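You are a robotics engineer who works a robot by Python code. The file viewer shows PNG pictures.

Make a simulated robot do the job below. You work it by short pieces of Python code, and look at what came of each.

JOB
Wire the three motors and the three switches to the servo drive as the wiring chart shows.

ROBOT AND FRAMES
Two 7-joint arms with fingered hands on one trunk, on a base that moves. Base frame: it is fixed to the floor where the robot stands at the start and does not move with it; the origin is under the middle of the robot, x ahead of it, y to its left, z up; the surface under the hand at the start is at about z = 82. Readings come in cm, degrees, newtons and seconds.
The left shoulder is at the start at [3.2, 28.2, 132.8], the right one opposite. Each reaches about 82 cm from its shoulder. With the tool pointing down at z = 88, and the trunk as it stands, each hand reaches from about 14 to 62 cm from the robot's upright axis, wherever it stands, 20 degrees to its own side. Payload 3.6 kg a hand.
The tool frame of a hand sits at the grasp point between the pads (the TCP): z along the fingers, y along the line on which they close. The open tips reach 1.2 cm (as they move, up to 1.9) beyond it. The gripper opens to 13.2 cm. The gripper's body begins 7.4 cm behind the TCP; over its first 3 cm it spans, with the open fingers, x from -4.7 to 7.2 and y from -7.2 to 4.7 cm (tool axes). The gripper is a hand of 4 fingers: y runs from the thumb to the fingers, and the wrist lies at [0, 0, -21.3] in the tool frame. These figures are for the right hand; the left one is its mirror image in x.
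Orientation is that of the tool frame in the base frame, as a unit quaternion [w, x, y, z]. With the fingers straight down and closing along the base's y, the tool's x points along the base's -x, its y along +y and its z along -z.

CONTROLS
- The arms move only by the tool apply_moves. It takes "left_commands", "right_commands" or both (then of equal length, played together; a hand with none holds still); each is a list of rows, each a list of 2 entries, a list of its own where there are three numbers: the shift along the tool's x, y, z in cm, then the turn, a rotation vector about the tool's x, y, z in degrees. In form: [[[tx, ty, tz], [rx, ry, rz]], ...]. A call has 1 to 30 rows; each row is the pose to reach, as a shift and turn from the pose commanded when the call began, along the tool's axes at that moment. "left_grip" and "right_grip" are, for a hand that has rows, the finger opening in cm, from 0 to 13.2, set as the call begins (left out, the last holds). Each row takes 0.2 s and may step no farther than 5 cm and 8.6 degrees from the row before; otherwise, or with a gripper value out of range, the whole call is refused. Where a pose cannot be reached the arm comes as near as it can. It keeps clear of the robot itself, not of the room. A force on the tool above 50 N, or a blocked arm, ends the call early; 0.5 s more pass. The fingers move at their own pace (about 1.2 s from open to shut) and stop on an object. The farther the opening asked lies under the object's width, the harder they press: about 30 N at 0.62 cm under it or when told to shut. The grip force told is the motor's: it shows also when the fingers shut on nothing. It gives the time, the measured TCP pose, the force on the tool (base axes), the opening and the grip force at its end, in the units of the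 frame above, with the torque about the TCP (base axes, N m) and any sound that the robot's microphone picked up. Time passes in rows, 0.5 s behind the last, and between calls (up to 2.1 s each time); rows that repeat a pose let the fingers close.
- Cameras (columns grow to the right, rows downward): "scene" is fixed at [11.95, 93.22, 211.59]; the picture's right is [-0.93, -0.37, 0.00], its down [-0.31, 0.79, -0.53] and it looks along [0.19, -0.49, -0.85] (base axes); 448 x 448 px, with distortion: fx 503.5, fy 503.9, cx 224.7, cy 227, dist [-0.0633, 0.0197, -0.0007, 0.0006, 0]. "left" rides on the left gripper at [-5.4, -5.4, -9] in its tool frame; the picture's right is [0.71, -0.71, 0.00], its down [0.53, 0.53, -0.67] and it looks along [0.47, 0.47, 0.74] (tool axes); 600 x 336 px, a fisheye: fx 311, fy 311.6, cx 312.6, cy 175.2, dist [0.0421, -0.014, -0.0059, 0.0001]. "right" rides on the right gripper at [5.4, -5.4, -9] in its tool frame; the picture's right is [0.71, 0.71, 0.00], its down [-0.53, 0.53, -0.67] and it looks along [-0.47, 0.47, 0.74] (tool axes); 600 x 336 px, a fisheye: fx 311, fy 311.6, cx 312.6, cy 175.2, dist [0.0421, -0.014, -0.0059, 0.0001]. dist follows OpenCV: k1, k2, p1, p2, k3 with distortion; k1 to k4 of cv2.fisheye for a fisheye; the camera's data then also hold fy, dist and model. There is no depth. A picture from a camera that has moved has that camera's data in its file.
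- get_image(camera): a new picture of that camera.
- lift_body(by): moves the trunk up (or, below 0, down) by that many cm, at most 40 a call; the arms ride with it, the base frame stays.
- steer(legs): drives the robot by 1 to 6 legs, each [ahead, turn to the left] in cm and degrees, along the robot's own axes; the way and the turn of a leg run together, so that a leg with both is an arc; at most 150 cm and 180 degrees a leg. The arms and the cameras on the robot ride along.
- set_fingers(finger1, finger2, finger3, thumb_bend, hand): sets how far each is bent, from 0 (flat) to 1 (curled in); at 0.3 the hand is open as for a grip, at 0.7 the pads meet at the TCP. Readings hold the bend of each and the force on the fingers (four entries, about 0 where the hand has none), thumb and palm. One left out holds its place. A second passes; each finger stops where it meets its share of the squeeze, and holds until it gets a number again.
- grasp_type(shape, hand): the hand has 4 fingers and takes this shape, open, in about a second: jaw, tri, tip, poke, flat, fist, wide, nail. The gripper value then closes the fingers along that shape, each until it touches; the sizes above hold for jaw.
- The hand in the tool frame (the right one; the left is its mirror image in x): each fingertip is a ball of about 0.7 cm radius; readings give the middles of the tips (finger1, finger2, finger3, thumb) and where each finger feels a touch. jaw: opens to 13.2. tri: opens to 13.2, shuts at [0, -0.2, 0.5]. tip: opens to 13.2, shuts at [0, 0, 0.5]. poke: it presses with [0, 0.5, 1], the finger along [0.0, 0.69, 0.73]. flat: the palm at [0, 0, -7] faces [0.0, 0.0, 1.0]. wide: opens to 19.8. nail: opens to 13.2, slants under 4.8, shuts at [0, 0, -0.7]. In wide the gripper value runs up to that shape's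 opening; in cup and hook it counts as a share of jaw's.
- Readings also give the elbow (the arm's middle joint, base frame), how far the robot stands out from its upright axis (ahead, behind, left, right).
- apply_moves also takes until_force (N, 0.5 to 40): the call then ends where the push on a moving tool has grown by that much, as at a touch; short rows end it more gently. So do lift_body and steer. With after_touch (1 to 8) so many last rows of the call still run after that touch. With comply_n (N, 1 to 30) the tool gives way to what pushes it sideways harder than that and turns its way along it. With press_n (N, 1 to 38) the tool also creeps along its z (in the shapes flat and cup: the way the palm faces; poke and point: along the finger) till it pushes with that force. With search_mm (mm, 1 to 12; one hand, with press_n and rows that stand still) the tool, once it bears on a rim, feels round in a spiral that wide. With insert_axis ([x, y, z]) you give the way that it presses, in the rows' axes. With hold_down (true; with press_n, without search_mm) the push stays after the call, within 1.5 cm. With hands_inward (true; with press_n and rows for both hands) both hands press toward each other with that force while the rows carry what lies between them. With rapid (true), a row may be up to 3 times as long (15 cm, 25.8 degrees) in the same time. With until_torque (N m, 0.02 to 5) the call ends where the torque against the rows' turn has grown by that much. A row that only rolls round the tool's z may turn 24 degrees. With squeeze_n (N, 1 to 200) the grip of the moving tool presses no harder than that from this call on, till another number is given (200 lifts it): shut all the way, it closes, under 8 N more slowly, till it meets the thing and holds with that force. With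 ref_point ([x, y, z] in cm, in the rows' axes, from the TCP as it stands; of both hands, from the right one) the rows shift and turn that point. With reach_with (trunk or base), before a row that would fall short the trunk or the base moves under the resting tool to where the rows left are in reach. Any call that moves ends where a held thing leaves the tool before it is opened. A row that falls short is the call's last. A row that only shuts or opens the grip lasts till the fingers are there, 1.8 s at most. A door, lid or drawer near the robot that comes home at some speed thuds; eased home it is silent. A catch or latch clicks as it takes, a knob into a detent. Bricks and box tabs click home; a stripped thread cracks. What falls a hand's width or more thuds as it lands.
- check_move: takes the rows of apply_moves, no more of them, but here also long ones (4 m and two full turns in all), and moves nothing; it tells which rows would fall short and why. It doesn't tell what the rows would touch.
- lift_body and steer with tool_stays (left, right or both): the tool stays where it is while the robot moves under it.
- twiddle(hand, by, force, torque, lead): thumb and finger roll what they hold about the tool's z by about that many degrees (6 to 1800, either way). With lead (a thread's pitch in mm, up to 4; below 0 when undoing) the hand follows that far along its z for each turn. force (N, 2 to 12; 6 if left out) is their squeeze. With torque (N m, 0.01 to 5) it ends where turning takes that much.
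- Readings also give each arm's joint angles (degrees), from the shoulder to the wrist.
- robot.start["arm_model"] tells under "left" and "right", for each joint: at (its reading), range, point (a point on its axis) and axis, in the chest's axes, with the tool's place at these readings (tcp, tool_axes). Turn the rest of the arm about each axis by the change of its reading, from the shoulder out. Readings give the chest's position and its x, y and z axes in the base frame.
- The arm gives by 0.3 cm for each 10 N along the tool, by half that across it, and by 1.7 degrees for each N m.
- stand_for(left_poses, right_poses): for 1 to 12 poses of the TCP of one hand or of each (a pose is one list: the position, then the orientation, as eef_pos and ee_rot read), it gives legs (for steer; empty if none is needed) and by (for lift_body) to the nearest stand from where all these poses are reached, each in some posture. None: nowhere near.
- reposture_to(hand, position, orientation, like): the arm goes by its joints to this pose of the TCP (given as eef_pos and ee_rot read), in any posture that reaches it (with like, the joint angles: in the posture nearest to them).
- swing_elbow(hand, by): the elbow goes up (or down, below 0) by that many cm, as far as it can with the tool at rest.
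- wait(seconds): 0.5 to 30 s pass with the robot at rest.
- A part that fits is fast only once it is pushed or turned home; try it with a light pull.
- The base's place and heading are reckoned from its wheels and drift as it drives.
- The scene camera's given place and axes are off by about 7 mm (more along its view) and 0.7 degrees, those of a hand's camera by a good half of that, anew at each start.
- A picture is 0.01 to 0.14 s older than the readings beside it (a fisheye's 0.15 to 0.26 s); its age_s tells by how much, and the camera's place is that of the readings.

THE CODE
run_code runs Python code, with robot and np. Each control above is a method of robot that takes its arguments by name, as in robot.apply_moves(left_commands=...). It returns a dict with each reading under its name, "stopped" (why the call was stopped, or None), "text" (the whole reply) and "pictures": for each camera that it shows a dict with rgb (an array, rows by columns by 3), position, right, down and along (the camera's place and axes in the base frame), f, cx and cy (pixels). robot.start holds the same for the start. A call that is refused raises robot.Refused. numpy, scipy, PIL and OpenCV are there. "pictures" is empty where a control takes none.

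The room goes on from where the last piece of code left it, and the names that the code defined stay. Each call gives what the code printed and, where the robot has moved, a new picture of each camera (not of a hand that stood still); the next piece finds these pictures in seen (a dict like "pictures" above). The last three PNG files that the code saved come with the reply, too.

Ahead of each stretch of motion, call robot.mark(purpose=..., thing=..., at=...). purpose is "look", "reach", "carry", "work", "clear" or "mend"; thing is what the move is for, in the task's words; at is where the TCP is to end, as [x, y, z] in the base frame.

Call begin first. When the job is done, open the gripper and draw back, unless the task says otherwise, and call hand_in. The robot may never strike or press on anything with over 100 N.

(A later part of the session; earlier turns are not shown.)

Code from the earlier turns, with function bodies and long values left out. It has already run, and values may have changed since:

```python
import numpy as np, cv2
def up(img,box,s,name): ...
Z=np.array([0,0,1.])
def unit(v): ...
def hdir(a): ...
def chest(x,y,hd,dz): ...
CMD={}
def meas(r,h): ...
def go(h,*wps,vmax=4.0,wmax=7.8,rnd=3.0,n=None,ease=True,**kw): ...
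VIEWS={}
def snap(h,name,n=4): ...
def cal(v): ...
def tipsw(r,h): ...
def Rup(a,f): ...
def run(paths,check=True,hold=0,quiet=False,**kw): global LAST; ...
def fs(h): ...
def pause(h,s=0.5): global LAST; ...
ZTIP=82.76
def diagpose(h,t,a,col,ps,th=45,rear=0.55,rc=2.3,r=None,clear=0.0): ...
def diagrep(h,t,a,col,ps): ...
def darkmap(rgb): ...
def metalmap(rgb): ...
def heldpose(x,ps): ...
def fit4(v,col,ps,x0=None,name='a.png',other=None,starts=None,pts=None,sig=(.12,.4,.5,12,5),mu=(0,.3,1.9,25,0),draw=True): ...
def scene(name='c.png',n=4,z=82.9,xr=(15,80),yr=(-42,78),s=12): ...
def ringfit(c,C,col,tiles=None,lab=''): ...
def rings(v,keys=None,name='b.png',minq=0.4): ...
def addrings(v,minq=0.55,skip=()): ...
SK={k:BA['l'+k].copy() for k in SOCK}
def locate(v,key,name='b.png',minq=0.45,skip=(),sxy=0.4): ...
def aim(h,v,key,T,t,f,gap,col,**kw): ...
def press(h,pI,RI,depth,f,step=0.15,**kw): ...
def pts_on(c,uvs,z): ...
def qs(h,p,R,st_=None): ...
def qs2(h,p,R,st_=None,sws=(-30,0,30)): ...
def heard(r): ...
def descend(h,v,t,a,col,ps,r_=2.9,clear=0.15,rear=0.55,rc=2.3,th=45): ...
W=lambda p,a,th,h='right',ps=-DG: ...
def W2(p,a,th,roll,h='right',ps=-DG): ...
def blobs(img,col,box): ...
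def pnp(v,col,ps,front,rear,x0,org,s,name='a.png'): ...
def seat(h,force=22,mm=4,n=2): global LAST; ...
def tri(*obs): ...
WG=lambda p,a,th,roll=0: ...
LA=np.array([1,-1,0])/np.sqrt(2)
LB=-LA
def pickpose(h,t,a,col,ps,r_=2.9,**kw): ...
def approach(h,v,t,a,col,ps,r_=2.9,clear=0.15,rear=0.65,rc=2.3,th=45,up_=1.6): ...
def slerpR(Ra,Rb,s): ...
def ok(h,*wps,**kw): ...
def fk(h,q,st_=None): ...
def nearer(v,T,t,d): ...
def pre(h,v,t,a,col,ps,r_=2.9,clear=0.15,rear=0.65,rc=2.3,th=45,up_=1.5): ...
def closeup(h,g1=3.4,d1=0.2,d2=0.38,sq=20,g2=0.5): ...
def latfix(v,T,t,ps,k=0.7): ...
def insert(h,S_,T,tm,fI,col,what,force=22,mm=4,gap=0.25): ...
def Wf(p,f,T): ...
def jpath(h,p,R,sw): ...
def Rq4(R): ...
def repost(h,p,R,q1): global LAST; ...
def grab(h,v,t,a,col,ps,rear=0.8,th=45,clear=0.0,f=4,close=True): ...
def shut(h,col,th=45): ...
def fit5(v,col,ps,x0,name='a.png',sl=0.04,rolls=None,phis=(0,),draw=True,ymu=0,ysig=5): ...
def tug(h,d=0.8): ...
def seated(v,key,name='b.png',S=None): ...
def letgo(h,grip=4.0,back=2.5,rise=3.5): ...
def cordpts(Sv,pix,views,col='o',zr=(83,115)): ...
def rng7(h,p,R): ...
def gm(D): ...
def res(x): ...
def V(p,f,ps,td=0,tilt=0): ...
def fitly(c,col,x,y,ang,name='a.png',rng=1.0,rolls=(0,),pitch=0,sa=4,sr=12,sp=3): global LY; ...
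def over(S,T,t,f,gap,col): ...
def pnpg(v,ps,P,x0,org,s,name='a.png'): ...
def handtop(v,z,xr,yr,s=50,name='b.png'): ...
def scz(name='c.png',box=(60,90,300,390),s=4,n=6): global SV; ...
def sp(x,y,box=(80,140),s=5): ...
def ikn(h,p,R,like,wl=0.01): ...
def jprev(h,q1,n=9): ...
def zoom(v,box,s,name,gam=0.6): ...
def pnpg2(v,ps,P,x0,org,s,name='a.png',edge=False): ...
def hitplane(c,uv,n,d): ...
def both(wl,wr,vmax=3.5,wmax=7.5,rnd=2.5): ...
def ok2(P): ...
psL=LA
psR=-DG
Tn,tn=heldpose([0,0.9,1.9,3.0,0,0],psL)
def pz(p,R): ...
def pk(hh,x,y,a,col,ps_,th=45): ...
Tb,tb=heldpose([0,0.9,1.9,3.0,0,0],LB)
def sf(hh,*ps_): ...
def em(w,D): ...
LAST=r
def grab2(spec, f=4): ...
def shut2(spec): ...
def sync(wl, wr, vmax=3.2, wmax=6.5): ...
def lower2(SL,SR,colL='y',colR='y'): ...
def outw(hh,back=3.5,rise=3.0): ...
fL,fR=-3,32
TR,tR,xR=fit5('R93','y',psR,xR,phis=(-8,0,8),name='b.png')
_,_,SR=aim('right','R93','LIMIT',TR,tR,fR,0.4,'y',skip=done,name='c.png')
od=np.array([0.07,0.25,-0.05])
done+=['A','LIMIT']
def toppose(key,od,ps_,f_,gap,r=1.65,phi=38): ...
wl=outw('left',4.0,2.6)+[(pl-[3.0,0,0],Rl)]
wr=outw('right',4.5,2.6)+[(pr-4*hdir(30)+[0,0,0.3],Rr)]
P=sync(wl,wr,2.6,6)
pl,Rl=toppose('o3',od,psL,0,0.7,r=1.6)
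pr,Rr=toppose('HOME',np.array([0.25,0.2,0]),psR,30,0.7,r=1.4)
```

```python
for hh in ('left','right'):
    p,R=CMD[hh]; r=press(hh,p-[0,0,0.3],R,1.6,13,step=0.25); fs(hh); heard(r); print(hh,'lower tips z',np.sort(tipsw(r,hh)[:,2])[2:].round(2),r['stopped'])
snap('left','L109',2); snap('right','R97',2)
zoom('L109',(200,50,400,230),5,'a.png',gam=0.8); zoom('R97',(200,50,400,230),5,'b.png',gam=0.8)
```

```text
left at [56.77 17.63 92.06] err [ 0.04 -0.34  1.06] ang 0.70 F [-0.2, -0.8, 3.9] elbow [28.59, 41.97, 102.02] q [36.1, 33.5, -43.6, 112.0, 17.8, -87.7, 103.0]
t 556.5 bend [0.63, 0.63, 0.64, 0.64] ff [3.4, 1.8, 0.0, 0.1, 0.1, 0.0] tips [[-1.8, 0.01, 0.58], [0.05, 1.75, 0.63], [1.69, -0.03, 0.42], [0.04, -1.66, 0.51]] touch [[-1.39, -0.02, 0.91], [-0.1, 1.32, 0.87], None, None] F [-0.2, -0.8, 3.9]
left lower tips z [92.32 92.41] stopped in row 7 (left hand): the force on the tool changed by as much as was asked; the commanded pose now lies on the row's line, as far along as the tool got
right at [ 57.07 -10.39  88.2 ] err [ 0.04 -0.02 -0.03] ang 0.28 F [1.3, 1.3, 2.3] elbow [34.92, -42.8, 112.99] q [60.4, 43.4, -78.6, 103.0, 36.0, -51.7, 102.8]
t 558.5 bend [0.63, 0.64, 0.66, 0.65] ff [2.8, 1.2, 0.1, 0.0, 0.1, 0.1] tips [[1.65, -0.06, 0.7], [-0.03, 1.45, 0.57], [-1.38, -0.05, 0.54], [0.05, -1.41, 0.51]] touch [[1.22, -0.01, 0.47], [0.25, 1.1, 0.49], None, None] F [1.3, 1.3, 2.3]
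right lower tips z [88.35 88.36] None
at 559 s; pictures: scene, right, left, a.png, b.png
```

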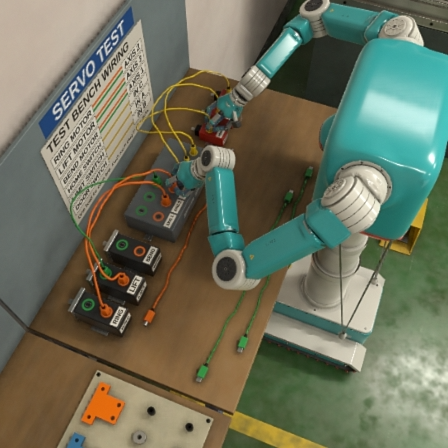

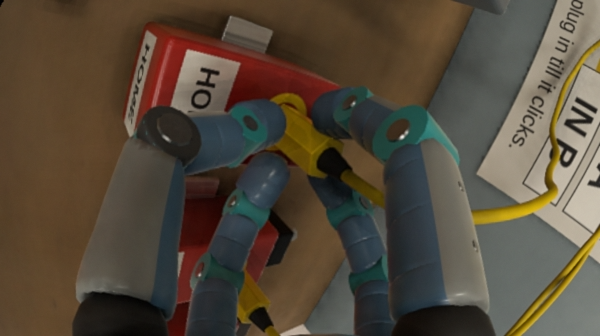

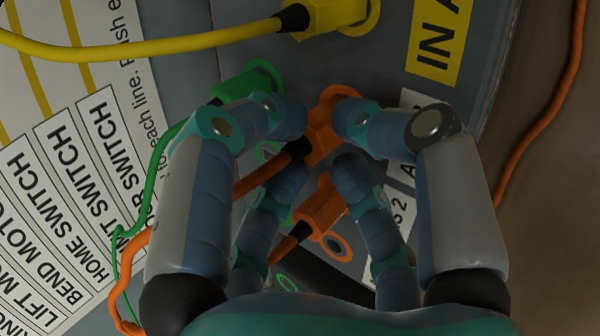

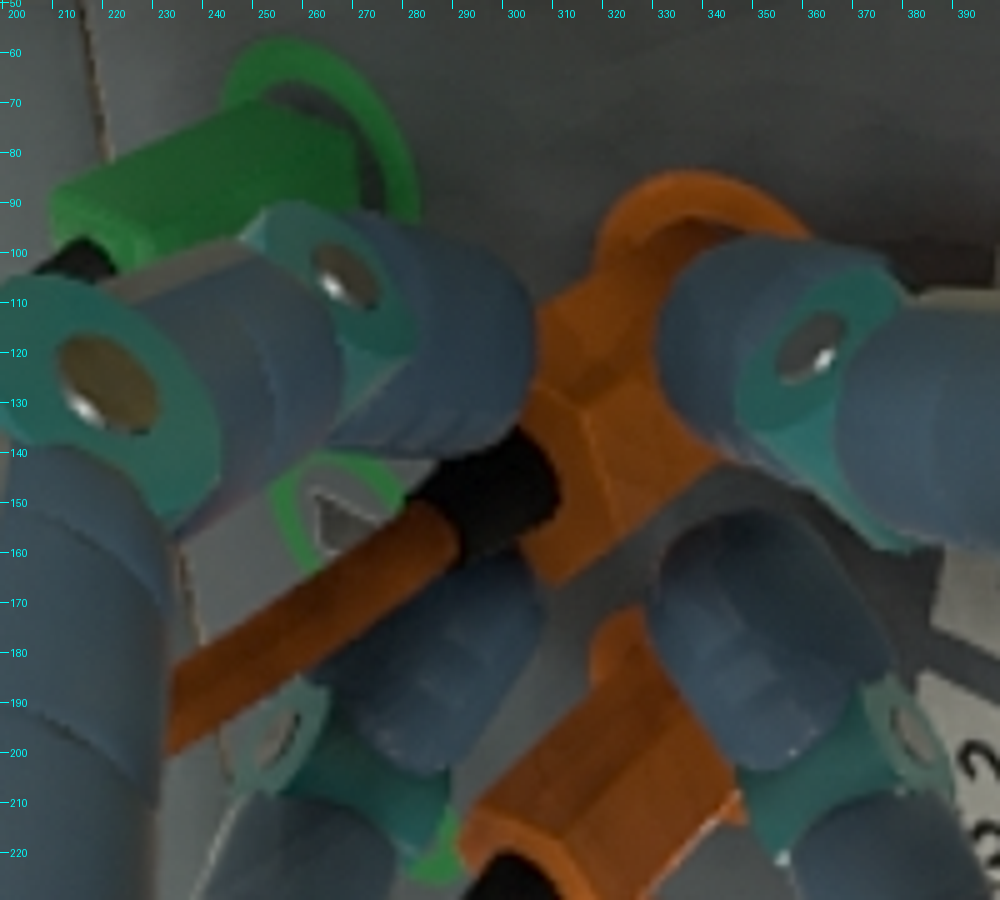

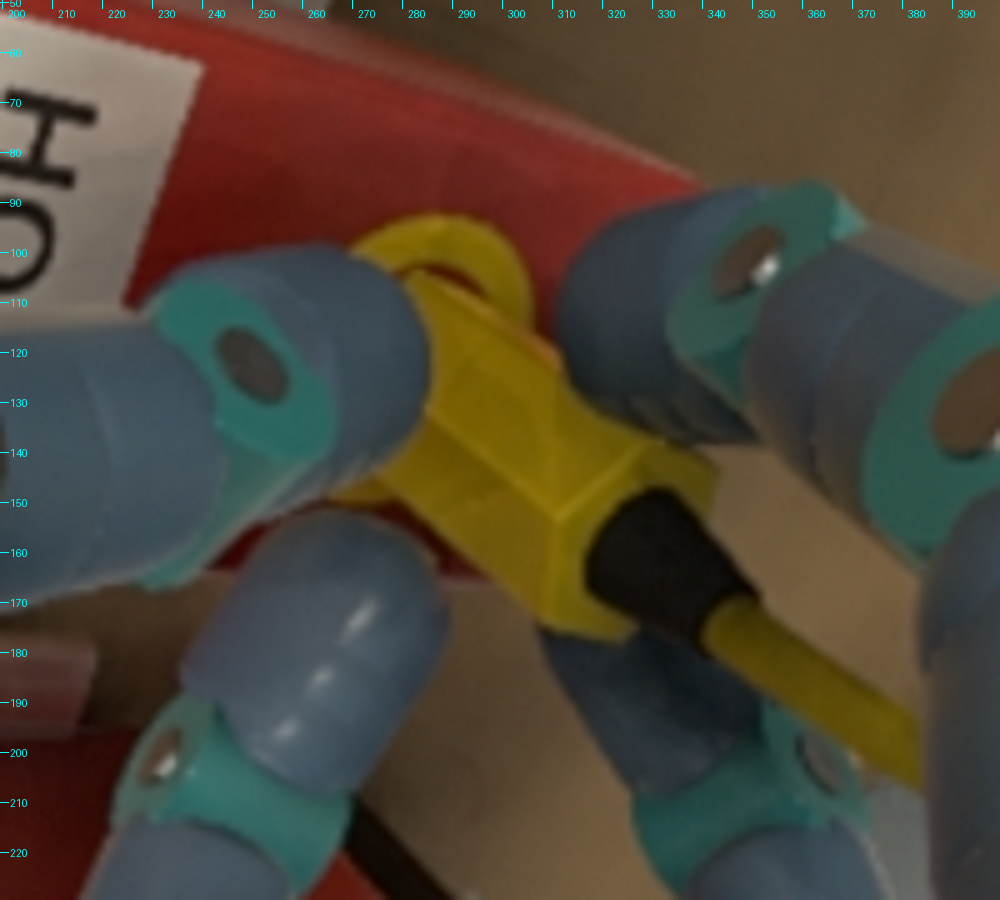

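```python
hh='right'; p,R=CMD[hh]
r=run({hh:[(p,R)]},right_grip=0.5,quiet=True); fs(hh); z0=meas(r,hh)[0][2]
r=press(hh,p,R,1.2,14,step=0.25); fs(hh); heard(r); print('sank',z0-meas(r,hh)[0][2])
snap('right','R98',2); zoom('R98',(200,50,400,230),5,'b.png',gam=0.8)
```

```text
t 559.8 bend [0.64, 0.67, 0.7, 0.66] ff [17.9, 15.6, 11.0, 0.0, 11.7, 0.0] tips [[1.63, -0.01, 0.57], [0.05, 1.28, 0.6], [-0.76, 0.04, 0.27], [-0.06, -0.87, 0.33]] touch [[1.26, 0.12, 0.49], [0.23, 0.91, 0.36], [-0.36, -0.26, 0.79], [-0.02, -0.68, 0.69]] F [1.1, 0.5, 1.0]
right at [ 57.12 -10.43  88.07] err [ 0.09 -0.06  0.84] ang 0.13 F [-0.8, -1.3, 3.8] elbow [34.73, -42.63, 112.76] q [60.0, 43.4, -78.4, 103.0, 35.7, -51.8, 102.5]
t 561.5 bend [0.64, 0.67, 0.71, 0.66] ff [20.2, 18.1, 14.1, 0.0, 13.9, 0.0] tips [[1.63, -0.01, 0.57], [0.05, 1.28, 0.6], [-0.76, 0.04, 0.27], [-0.06, -0.87, 0.33]] touch [[1.26, 0.13, 0.47], [0.22, 0.97, 0.43], [-0.6, -0.33, 0.82], [0.11, -0.74, 0.69]] F [-0.8, -1.3, 3.8]
sank 0.010000000000005116
at 561 s; pictures: scene, b.png
```

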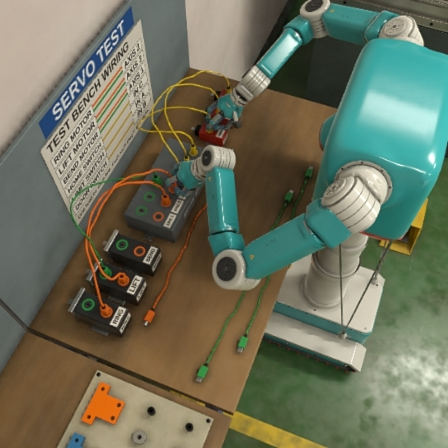

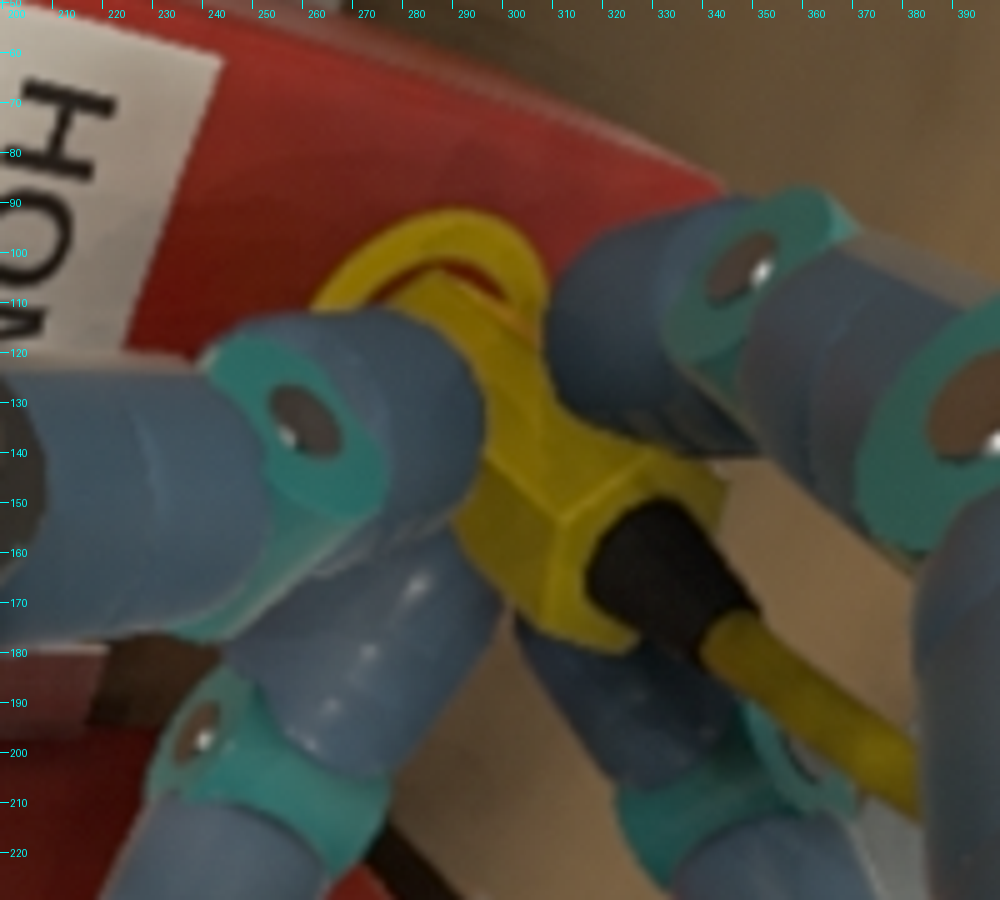

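```python
SV=scene('c.png'); col='g'; ps=LA; h='left'
tG,aG=fitly(SV,'g',29.9,63.2,85,'a.png'); t1_,a1_=fitly(SV,'g',23,52.3,90,'b.png')
tcL,RL=diagpose('left',tG+[0.05,-0.3,0],aG,'g',ps,r=2.75,clear=0.1,rc=2.1,rear=0.8); hovL=tcL-4.5*RL[:,2]+[0,0,0.8]
print(hovL,rng7('left',hovL,RL))
for D in (0,-12,-15):
    for k_,f_,ps_,T_,t_ in (('g2',-90,LA,Tn,tn),('g1',-90,LA,Tn,tn),('gB',90,LB,Tb,tb),('gR',90,LB,Tb,tb)):
        T_,t_=heldpose([0,0.9,1.9,3.5,0,0],ps_); print(D,k_,rng7('left',*em([over(SK[k_],T_,t_,f_,0,'g')],D)[0]))
```

```text
plug centre [29.76 63.29] z 82.75 ang 84.4 roll -2 pitch -0 score 146
plug centre [22.84 52.22] z 82.77 ang 90.9 roll 3 pitch 0 score 145
[29.49154061 59.71676218 88.57053391] d32 sw -40..50 j7 -54..25
0 g2 d57 sw -40..30 j7 -46..-33
0 g1 d58 sw -40..30 j7 -52..-40
0 gB d57 sw -40..60 j7 -29..-9
0 gR d59 sw -40..70 j7 -48..-35
-12 g2 d52 sw -40..40 j7 -48..-23
-12 g1 d53 sw -40..40 j7 -54..-30
-12 gB d51 sw -20..60 j7 -14..4
-12 gR d55 sw -40..60 j7 -46..-19
-15 g2 d51 sw -40..40 j7 -48..-21
-15 g1 d52 sw -40..40 j7 -53..-28
-15 gB d50 sw -10..60 j7 -7..6
-15 gR d54 sw -40..60 j7 -46..-17
at 561 s; pictures: c.png, a.png, b.png
```

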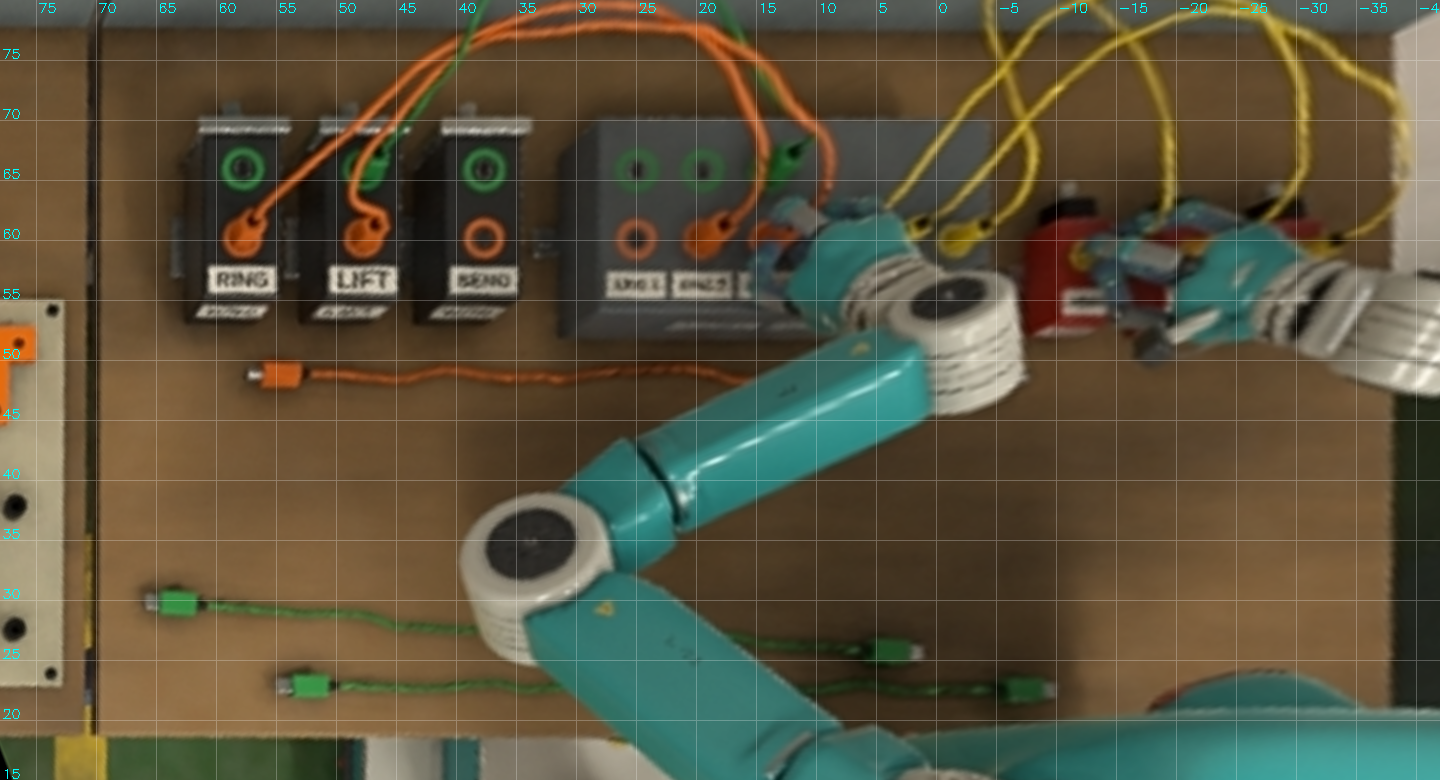

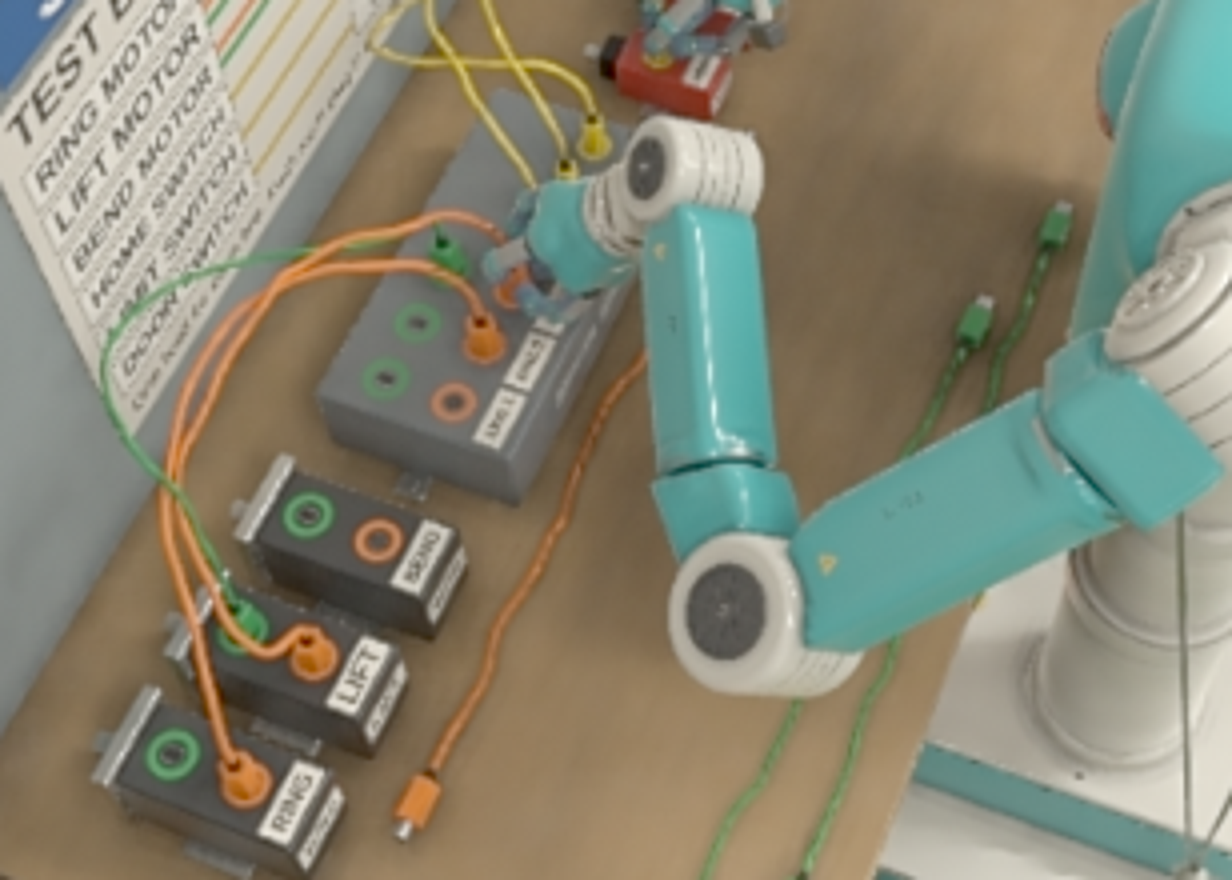

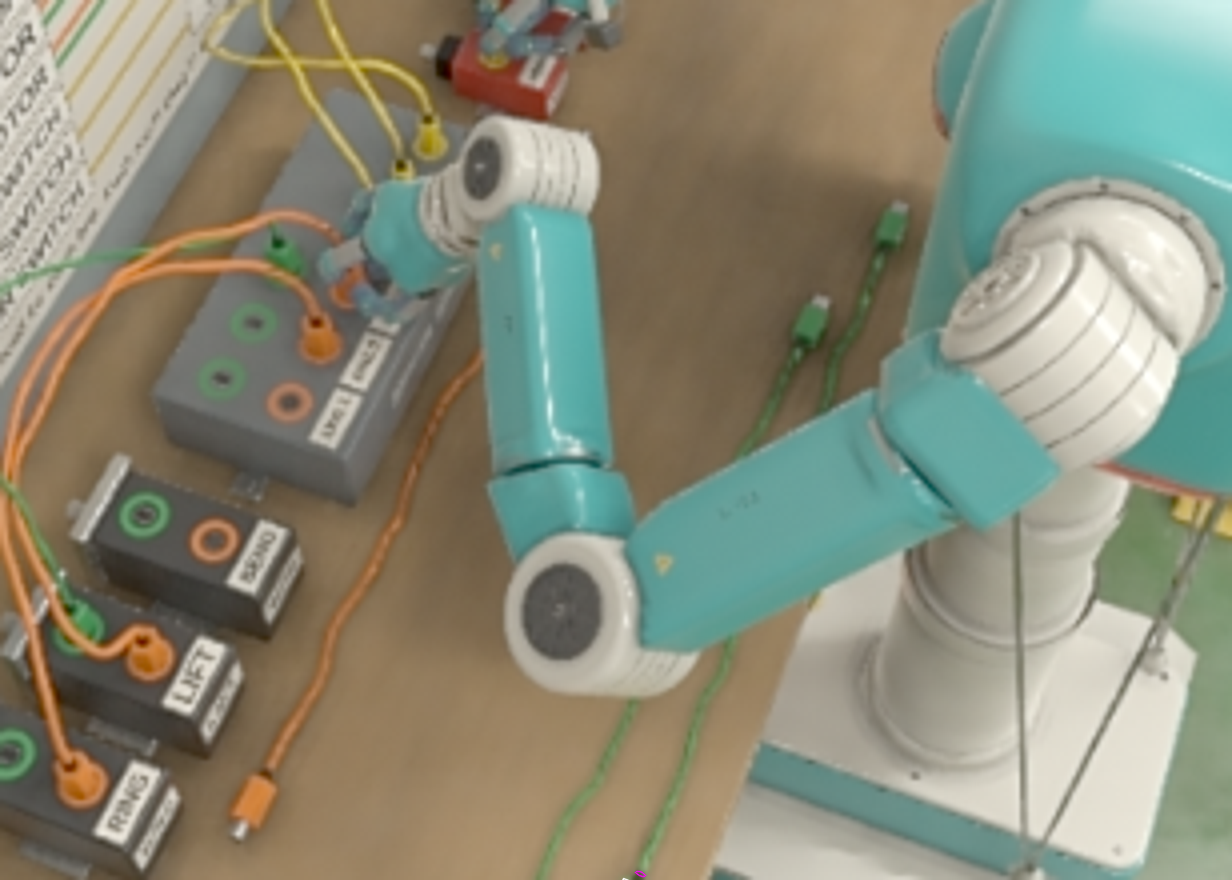

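```python
robot.mark(purpose='clear',thing='HOME plug and AXIS 3 orange plug',at=outw('right')[-1][0].round(1).tolist())
r=run({k:[(CMD[k][0]+[0,0,0.05],CMD[k][1]),(CMD[k][0]+[0,0,0.3],CMD[k][1])] for k in CMD},left_grip=3.0,right_grip=3.6,quiet=True); fs('right')
wl=outw('left',4,2)+[V((44,30,98),-35,LA,0,22),V((33,52,96),-78,LA,65,22),(hovL,RL)]
pr=np.array([48.5,-25.5,91.5]); Rr=V(pr,15,psR,15,42)[1]
wr=outw('right',5,2.2)+[(np.array([50,-18,91.3]),CMD['right'][1]),(np.array([49,-23,91.5]),Rr),(pr,Rr)]
P=sync(wl,wr,3.8,7.5); print(len(P['left']),ok2(P))
robot.mark(purpose='reach',thing='green lead for AXIS 2 and RING',at=tcL.round(1).tolist())
r=run(P,left_grip=4.1,hold=1)
snap('left','L110'); snap('right','R99')
tG,aG=fitly(cal('L110'),'g',29.8,63,85,'a.png'); up(VIEWS['R99']['rgb'],(0,0,600,336),2.2,'b.png')
```

```text
t 563.1 bend [0.59, 0.59, 0.59, 0.59] ff [0.0, 0.0, 0.0, 0.0, 2.9, 0.1] tips [[2.46, -0.06, 0.48], [-0.04, 2.52, 0.45], [-2.58, -0.02, 0.53], [-0.06, -2.36, 0.67]] touch [None, None, None, [-0.41, -2.67, 1.12]] F [0.6, -1.3, 4.1]
21 every row is in reach
left at [29.32 59.7  88.83] err [-0.17 -0.02  0.26] ang 0.60 F [0.4, 1.0, -0.1] elbow [9.14, 59.73, 120.25] q [-5.4, 89.7, -35.7, 127.9, 28.5, -91.1, 3.8]
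right at [ 48.22 -25.47  91.29] err [-0.28  0.03 -0.21] ang 0.25 F [-0.9, 0.1, 0.4] elbow [23.56, -54.52, 116.03] q [44.2, 71.2, -72.3, 131.9, 19.6, -57.1, 120.5]
plug centre [29.89 62.69] z 82.73 ang 83.6 roll -1 pitch -1 score 187
at 568 s; pictures: scene, right, left, a.png, b.png
```

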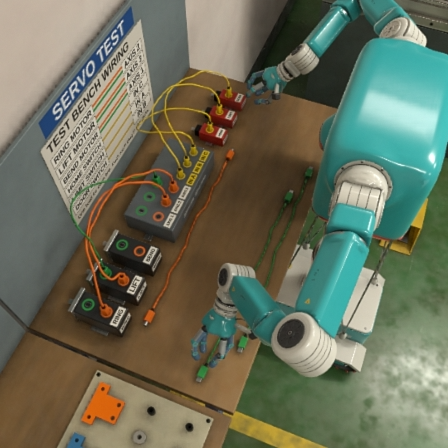

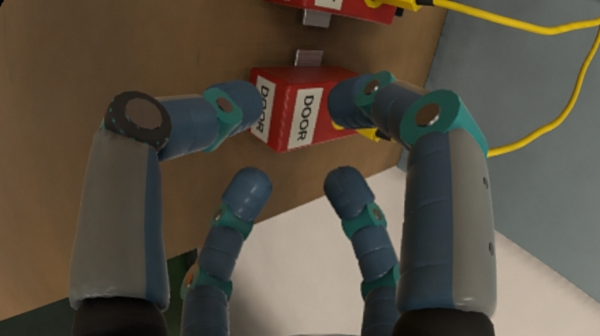

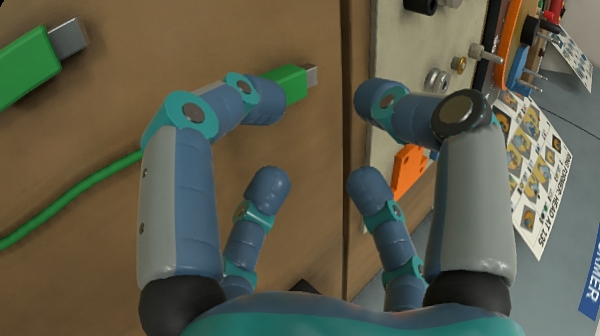

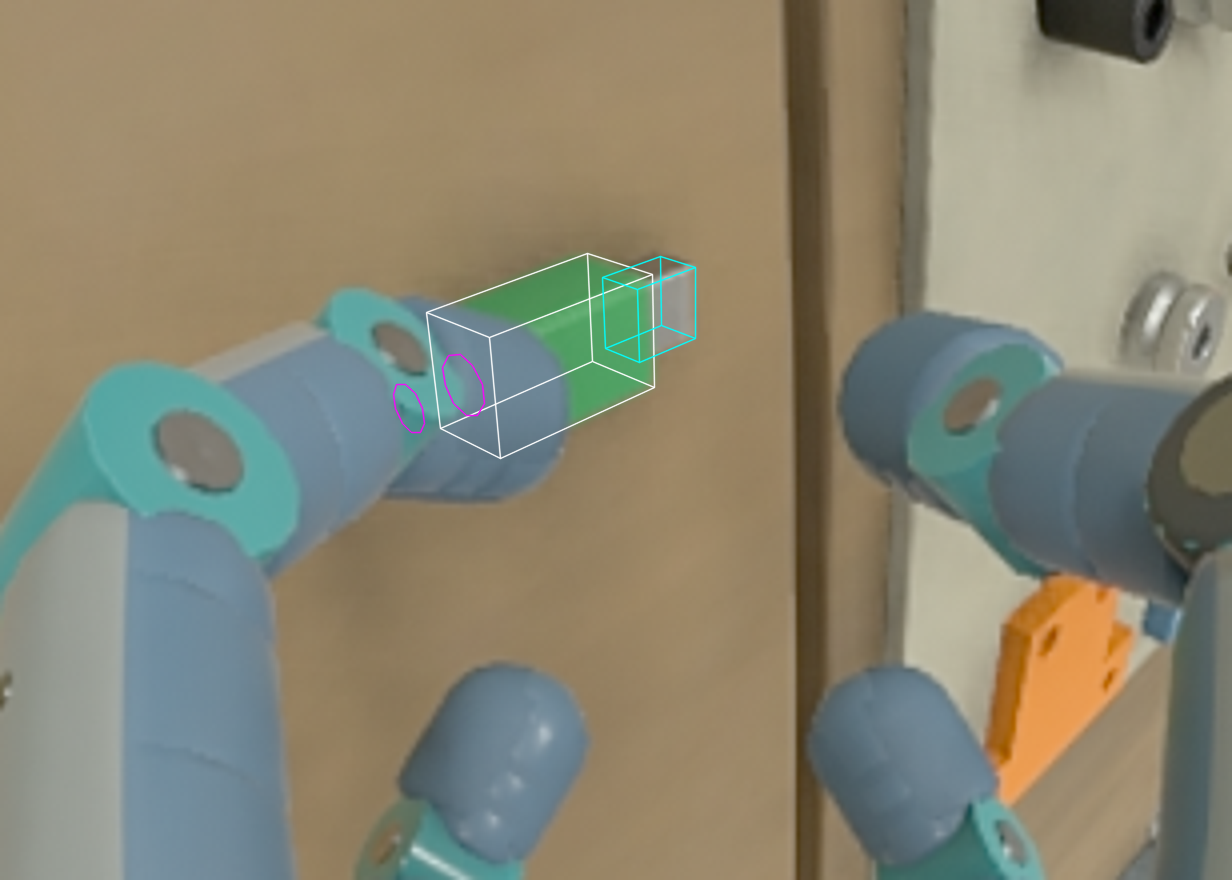

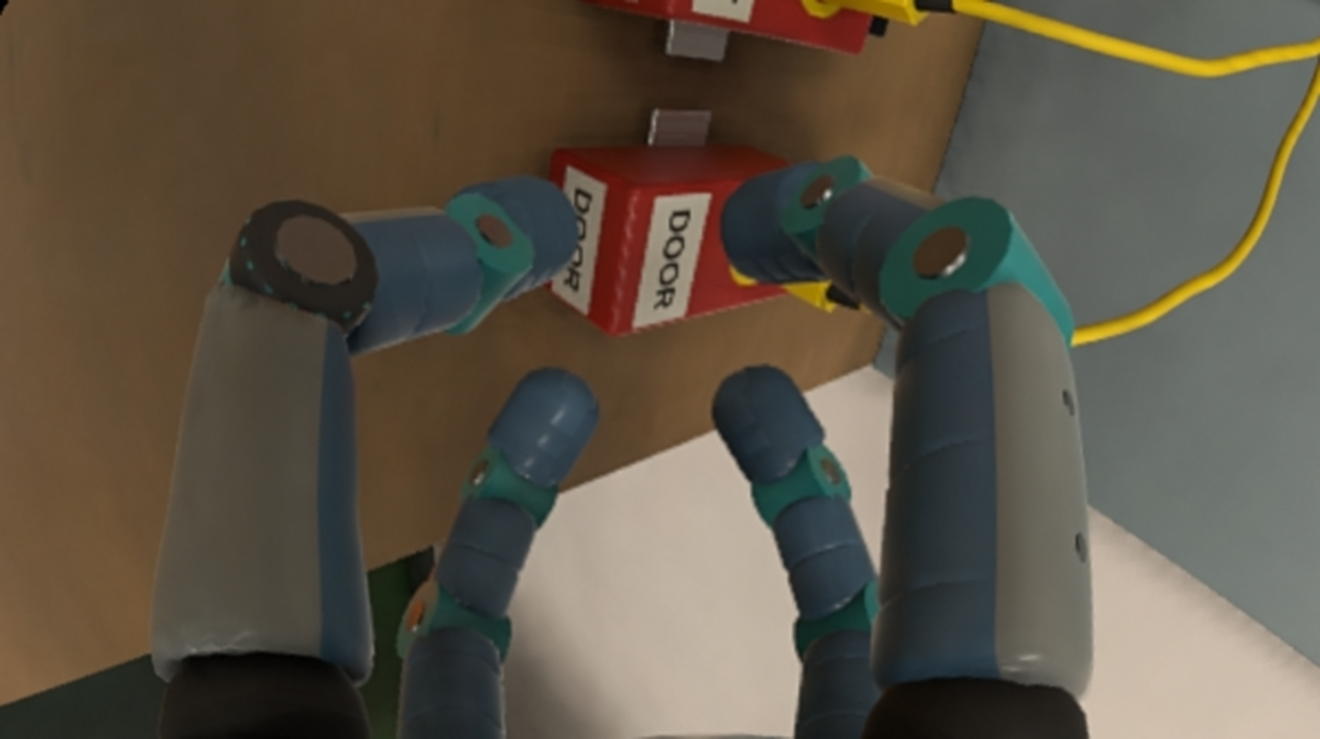

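```python
grab2({'left':('L110',tG+[0,0.05,0],aG+0.5,'g',LA,45,np.zeros(3))})
```

```text
left tips z [82.87 82.8  85.54 85.57] F [0.4, 0.4, 0.0] None
plug centre [29.76 62.52] z 82.73 ang 85.3 roll -1 pitch -0 score 394
rear tips from rear end 0.88, plug left of middle by 0.19, heading off 0.6
at 570 s; pictures: scene, left, a.png
```

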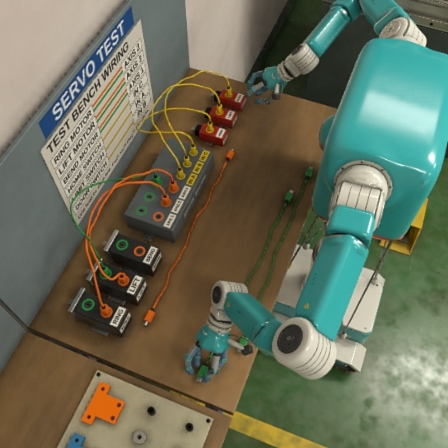

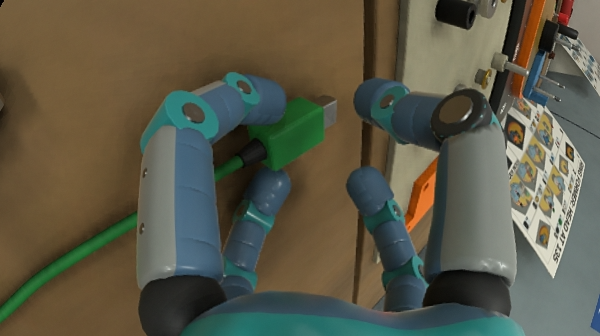

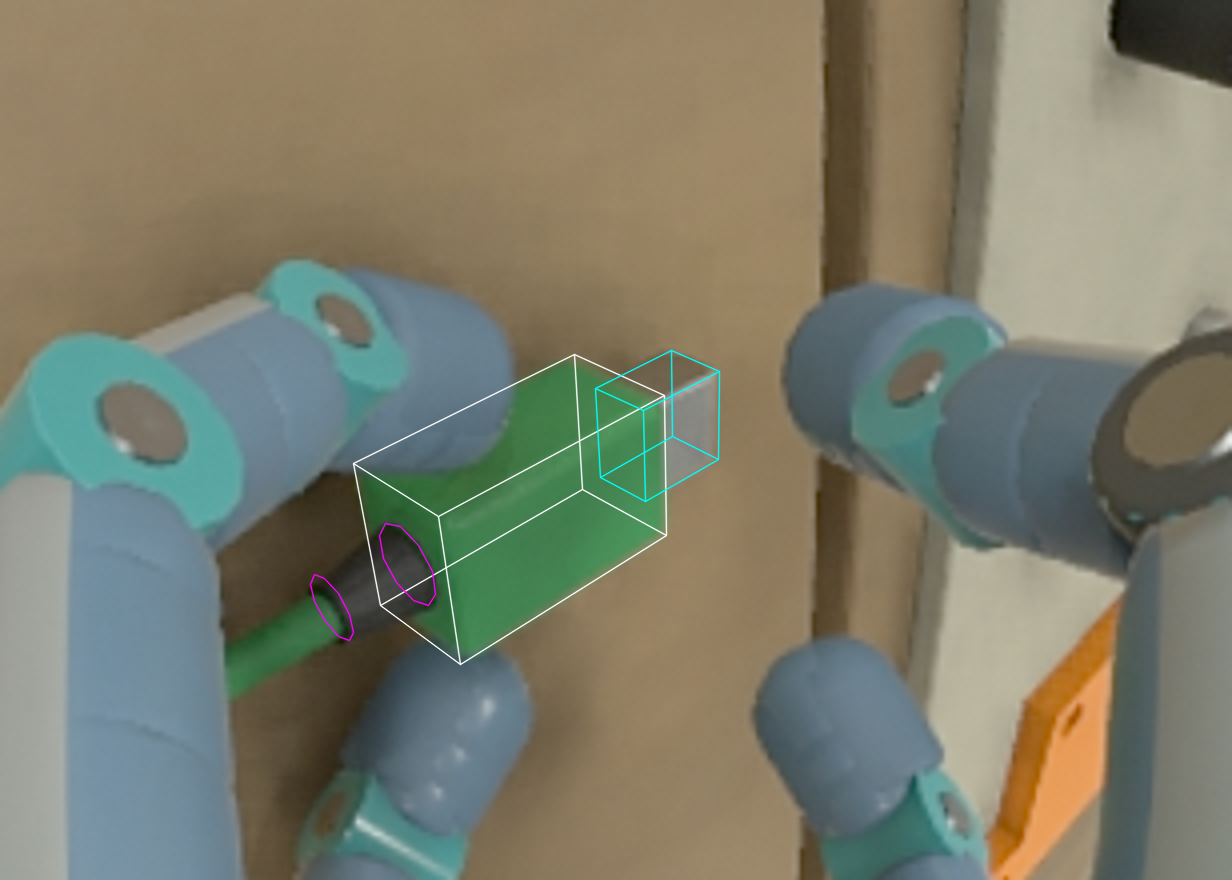

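```python
CMD[h]=(CMD[h][0]+[-0.12,0,0],CMD[h][1]) if False else CMD[h]
def shut1(hh,c_,th_,fw=0,left=0):
    g1={'o':3.4,'y':2.9,'g':3.1}[c_]; r_=np.mean([np.hypot(*x[:2]) for x in LAST[hh+'_fingertips']])
    dr=(r_-(g1/2+0.65))*np.sin(np.radians(th_))/np.sqrt(2); ex=np.clip(np.sort(tipsw(LAST,hh)[:,2])[:2].mean()-ZTIP,-0.15,0.2)
    p,R=CMD[hh]; d=unit(R[:,2]*[1,1,0]); d=d*fw+np.cross(Z,d)*left
    run({hh:[(p+d-(0.5*dr+0.5*ex)*Z,R),(p+d-(dr+ex)*Z,R)]},squeeze_n=20,quiet=True,**{hh+'_grip':g1}); fs(hh)
    run({hh:[CMD[hh]]},quiet=True,**{hh+'_grip':0.5}); fs(hh)
shut1(h,'g',45,-0.15,0.15)
robot.mark(purpose='carry',thing='green lead to AXIS 2',at=[63.2,24,94])
p,R=CMD[h]
w=[(p+[0.3,-0.5,4],R),V((32,58,98),-92,LA,85,25)]; print(ok(h,*w)); r=go(h,*w,vmax=2.8,rnd=2); fs(h)
snap(h,'L111',3); T,tt,xh=fit5('L111','g',LA,[0,0.9,1.8,3.8,0,0],phis=(-8,0,8))
```

```text
t 570.9 bend [0.62, 0.63, 0.64, 0.61] ff [2.1, 2.0, 0.0, 0.0, 0.0, 0.0] tips [[-1.98, 0.01, 0.37], [0.01, 1.9, 0.38], [1.79, 0.0, 0.39], [0.03, -1.95, 0.36]] touch [[-1.7, 0.49, 0.41], [-0.42, 1.61, 0.37], None, None] F [-0.1, 0.7, -0.2]
t 572.0 bend [0.62, 0.65, 0.71, 0.68] ff [26.6, 23.0, 0.0, 0.1, 0.1, 0.0] tips [[-2.0, 0.03, 0.55], [0.03, 1.59, 0.54], [0.73, 0.03, 0.16], [0.02, -0.19, -0.04]] touch [[-1.7, 0.18, 0.65], [-0.25, 1.41, 0.78], None, None] F [0.5, -0.2, 1.8]
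every row is in reach
left at [31.95 57.78 98.1 ] err [-0.05 -0.22  0.1 ] ang 0.51 F [0.5, -0.2, -1.4] elbow [11.44, 55.82, 137.19] q [-4.9, 121.8, -27.8, 128.9, 71.3, -58.8, -2.5]
t 574.1 bend [0.62, 0.65, 0.72, 0.68] ff [27.6, 25.6, 0.1, 0.0, 0.0, 0.0] tips [[-2.0, 0.03, 0.55], [-0.02, 1.52, 0.5], [0.73, 0.03, 0.16], [0.02, -0.19, -0.04]] touch [[-1.71, 0.16, 0.66], [-0.19, 1.24, 0.74], None, None] F [0.5, -0.2, -1.4]
held: phi 37.5 yaw -4.0 roll 4 score 164 pinch lat 0.01 norm 0.00 behind front 2.42 tip [ 0.37 -0.95  3.4 ]
at 574 s; pictures: scene, left, a.png
```

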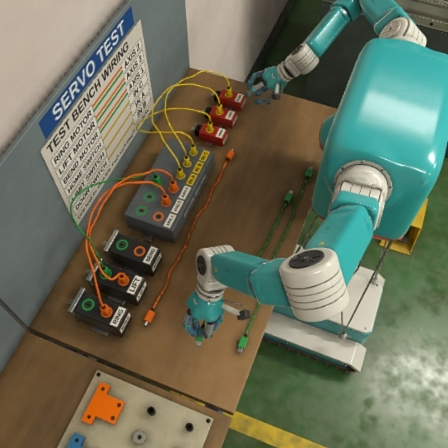

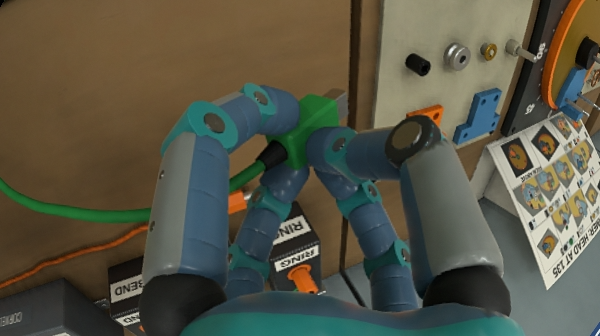

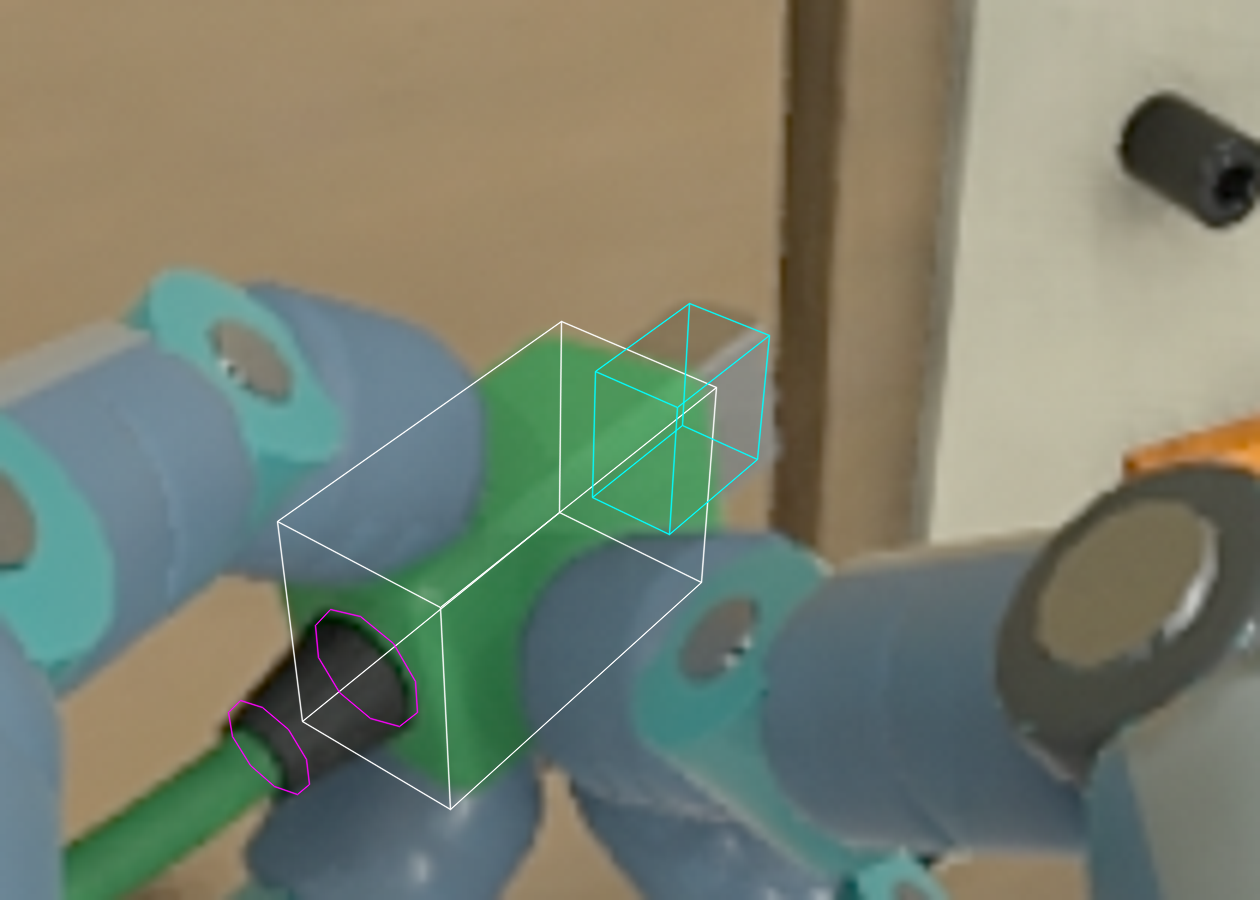

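```python
r=robot.steer(legs=[[0,-15]]); LAST=r; print(r['stopped'],r['robot x, y, heading'],r['chest position'],r['t']); heard(r)
for hh in ('left','right'): CMD[hh]=meas(r,hh); print(CMD[hh][0],r[hh+'_joint angles'])
fs(h); STAND=4
bx,by,bh=r['robot x, y, heading']; st=(bx-0.4,by,bh,r['chest position'][2]-132.2); print(chest(*st)[0])
snap('left','L112',3); snap('right','R100',3)
print(locate('L112','oB',skip=done,sxy=1.0,name='b.png')-SK['oB']); zoom('L112',(240,85,360,205),9,'a.png'); scz(box=(60,140,340,400),s=3)
```

```text
None [5.45, 0.91, -15.1] [5.9, 1.12, 122.21] 575.7
[46.13 49.99 98.08] [-4.9, 121.6, -27.7, 128.8, 71.2, -59.0, -2.5]
[ 40.35 -34.8   91.36] [44.2, 71.3, -72.2, 131.8, 19.6, -57.0, 120.5]
t 575.7 bend [0.62, 0.65, 0.72, 0.68] ff [27.7, 25.8, 0.0, 0.1, 0.0, 0.0] tips [[-2.0, 0.03, 0.55], [-0.02, 1.52, 0.5], [0.73, 0.03, 0.16], [0.02, -0.19, -0.04]] touch [[-1.7, 0.23, 0.71], [-0.35, 1.26, 0.89], None, None] F [0.2, 0.2, 0.1]
[  6.01450716   0.649756   122.21      ]
o1 off [ 0.16 -0.16  0.  ] r 1.526 1.014 q 0.72
shift [ 0.2  -0.19 -0.05] cost 0.4
[ 0.20307435 -0.1926567  -0.05434147]
at 576 s; pictures: scene, right, left, b.png, a.png, c.png
```

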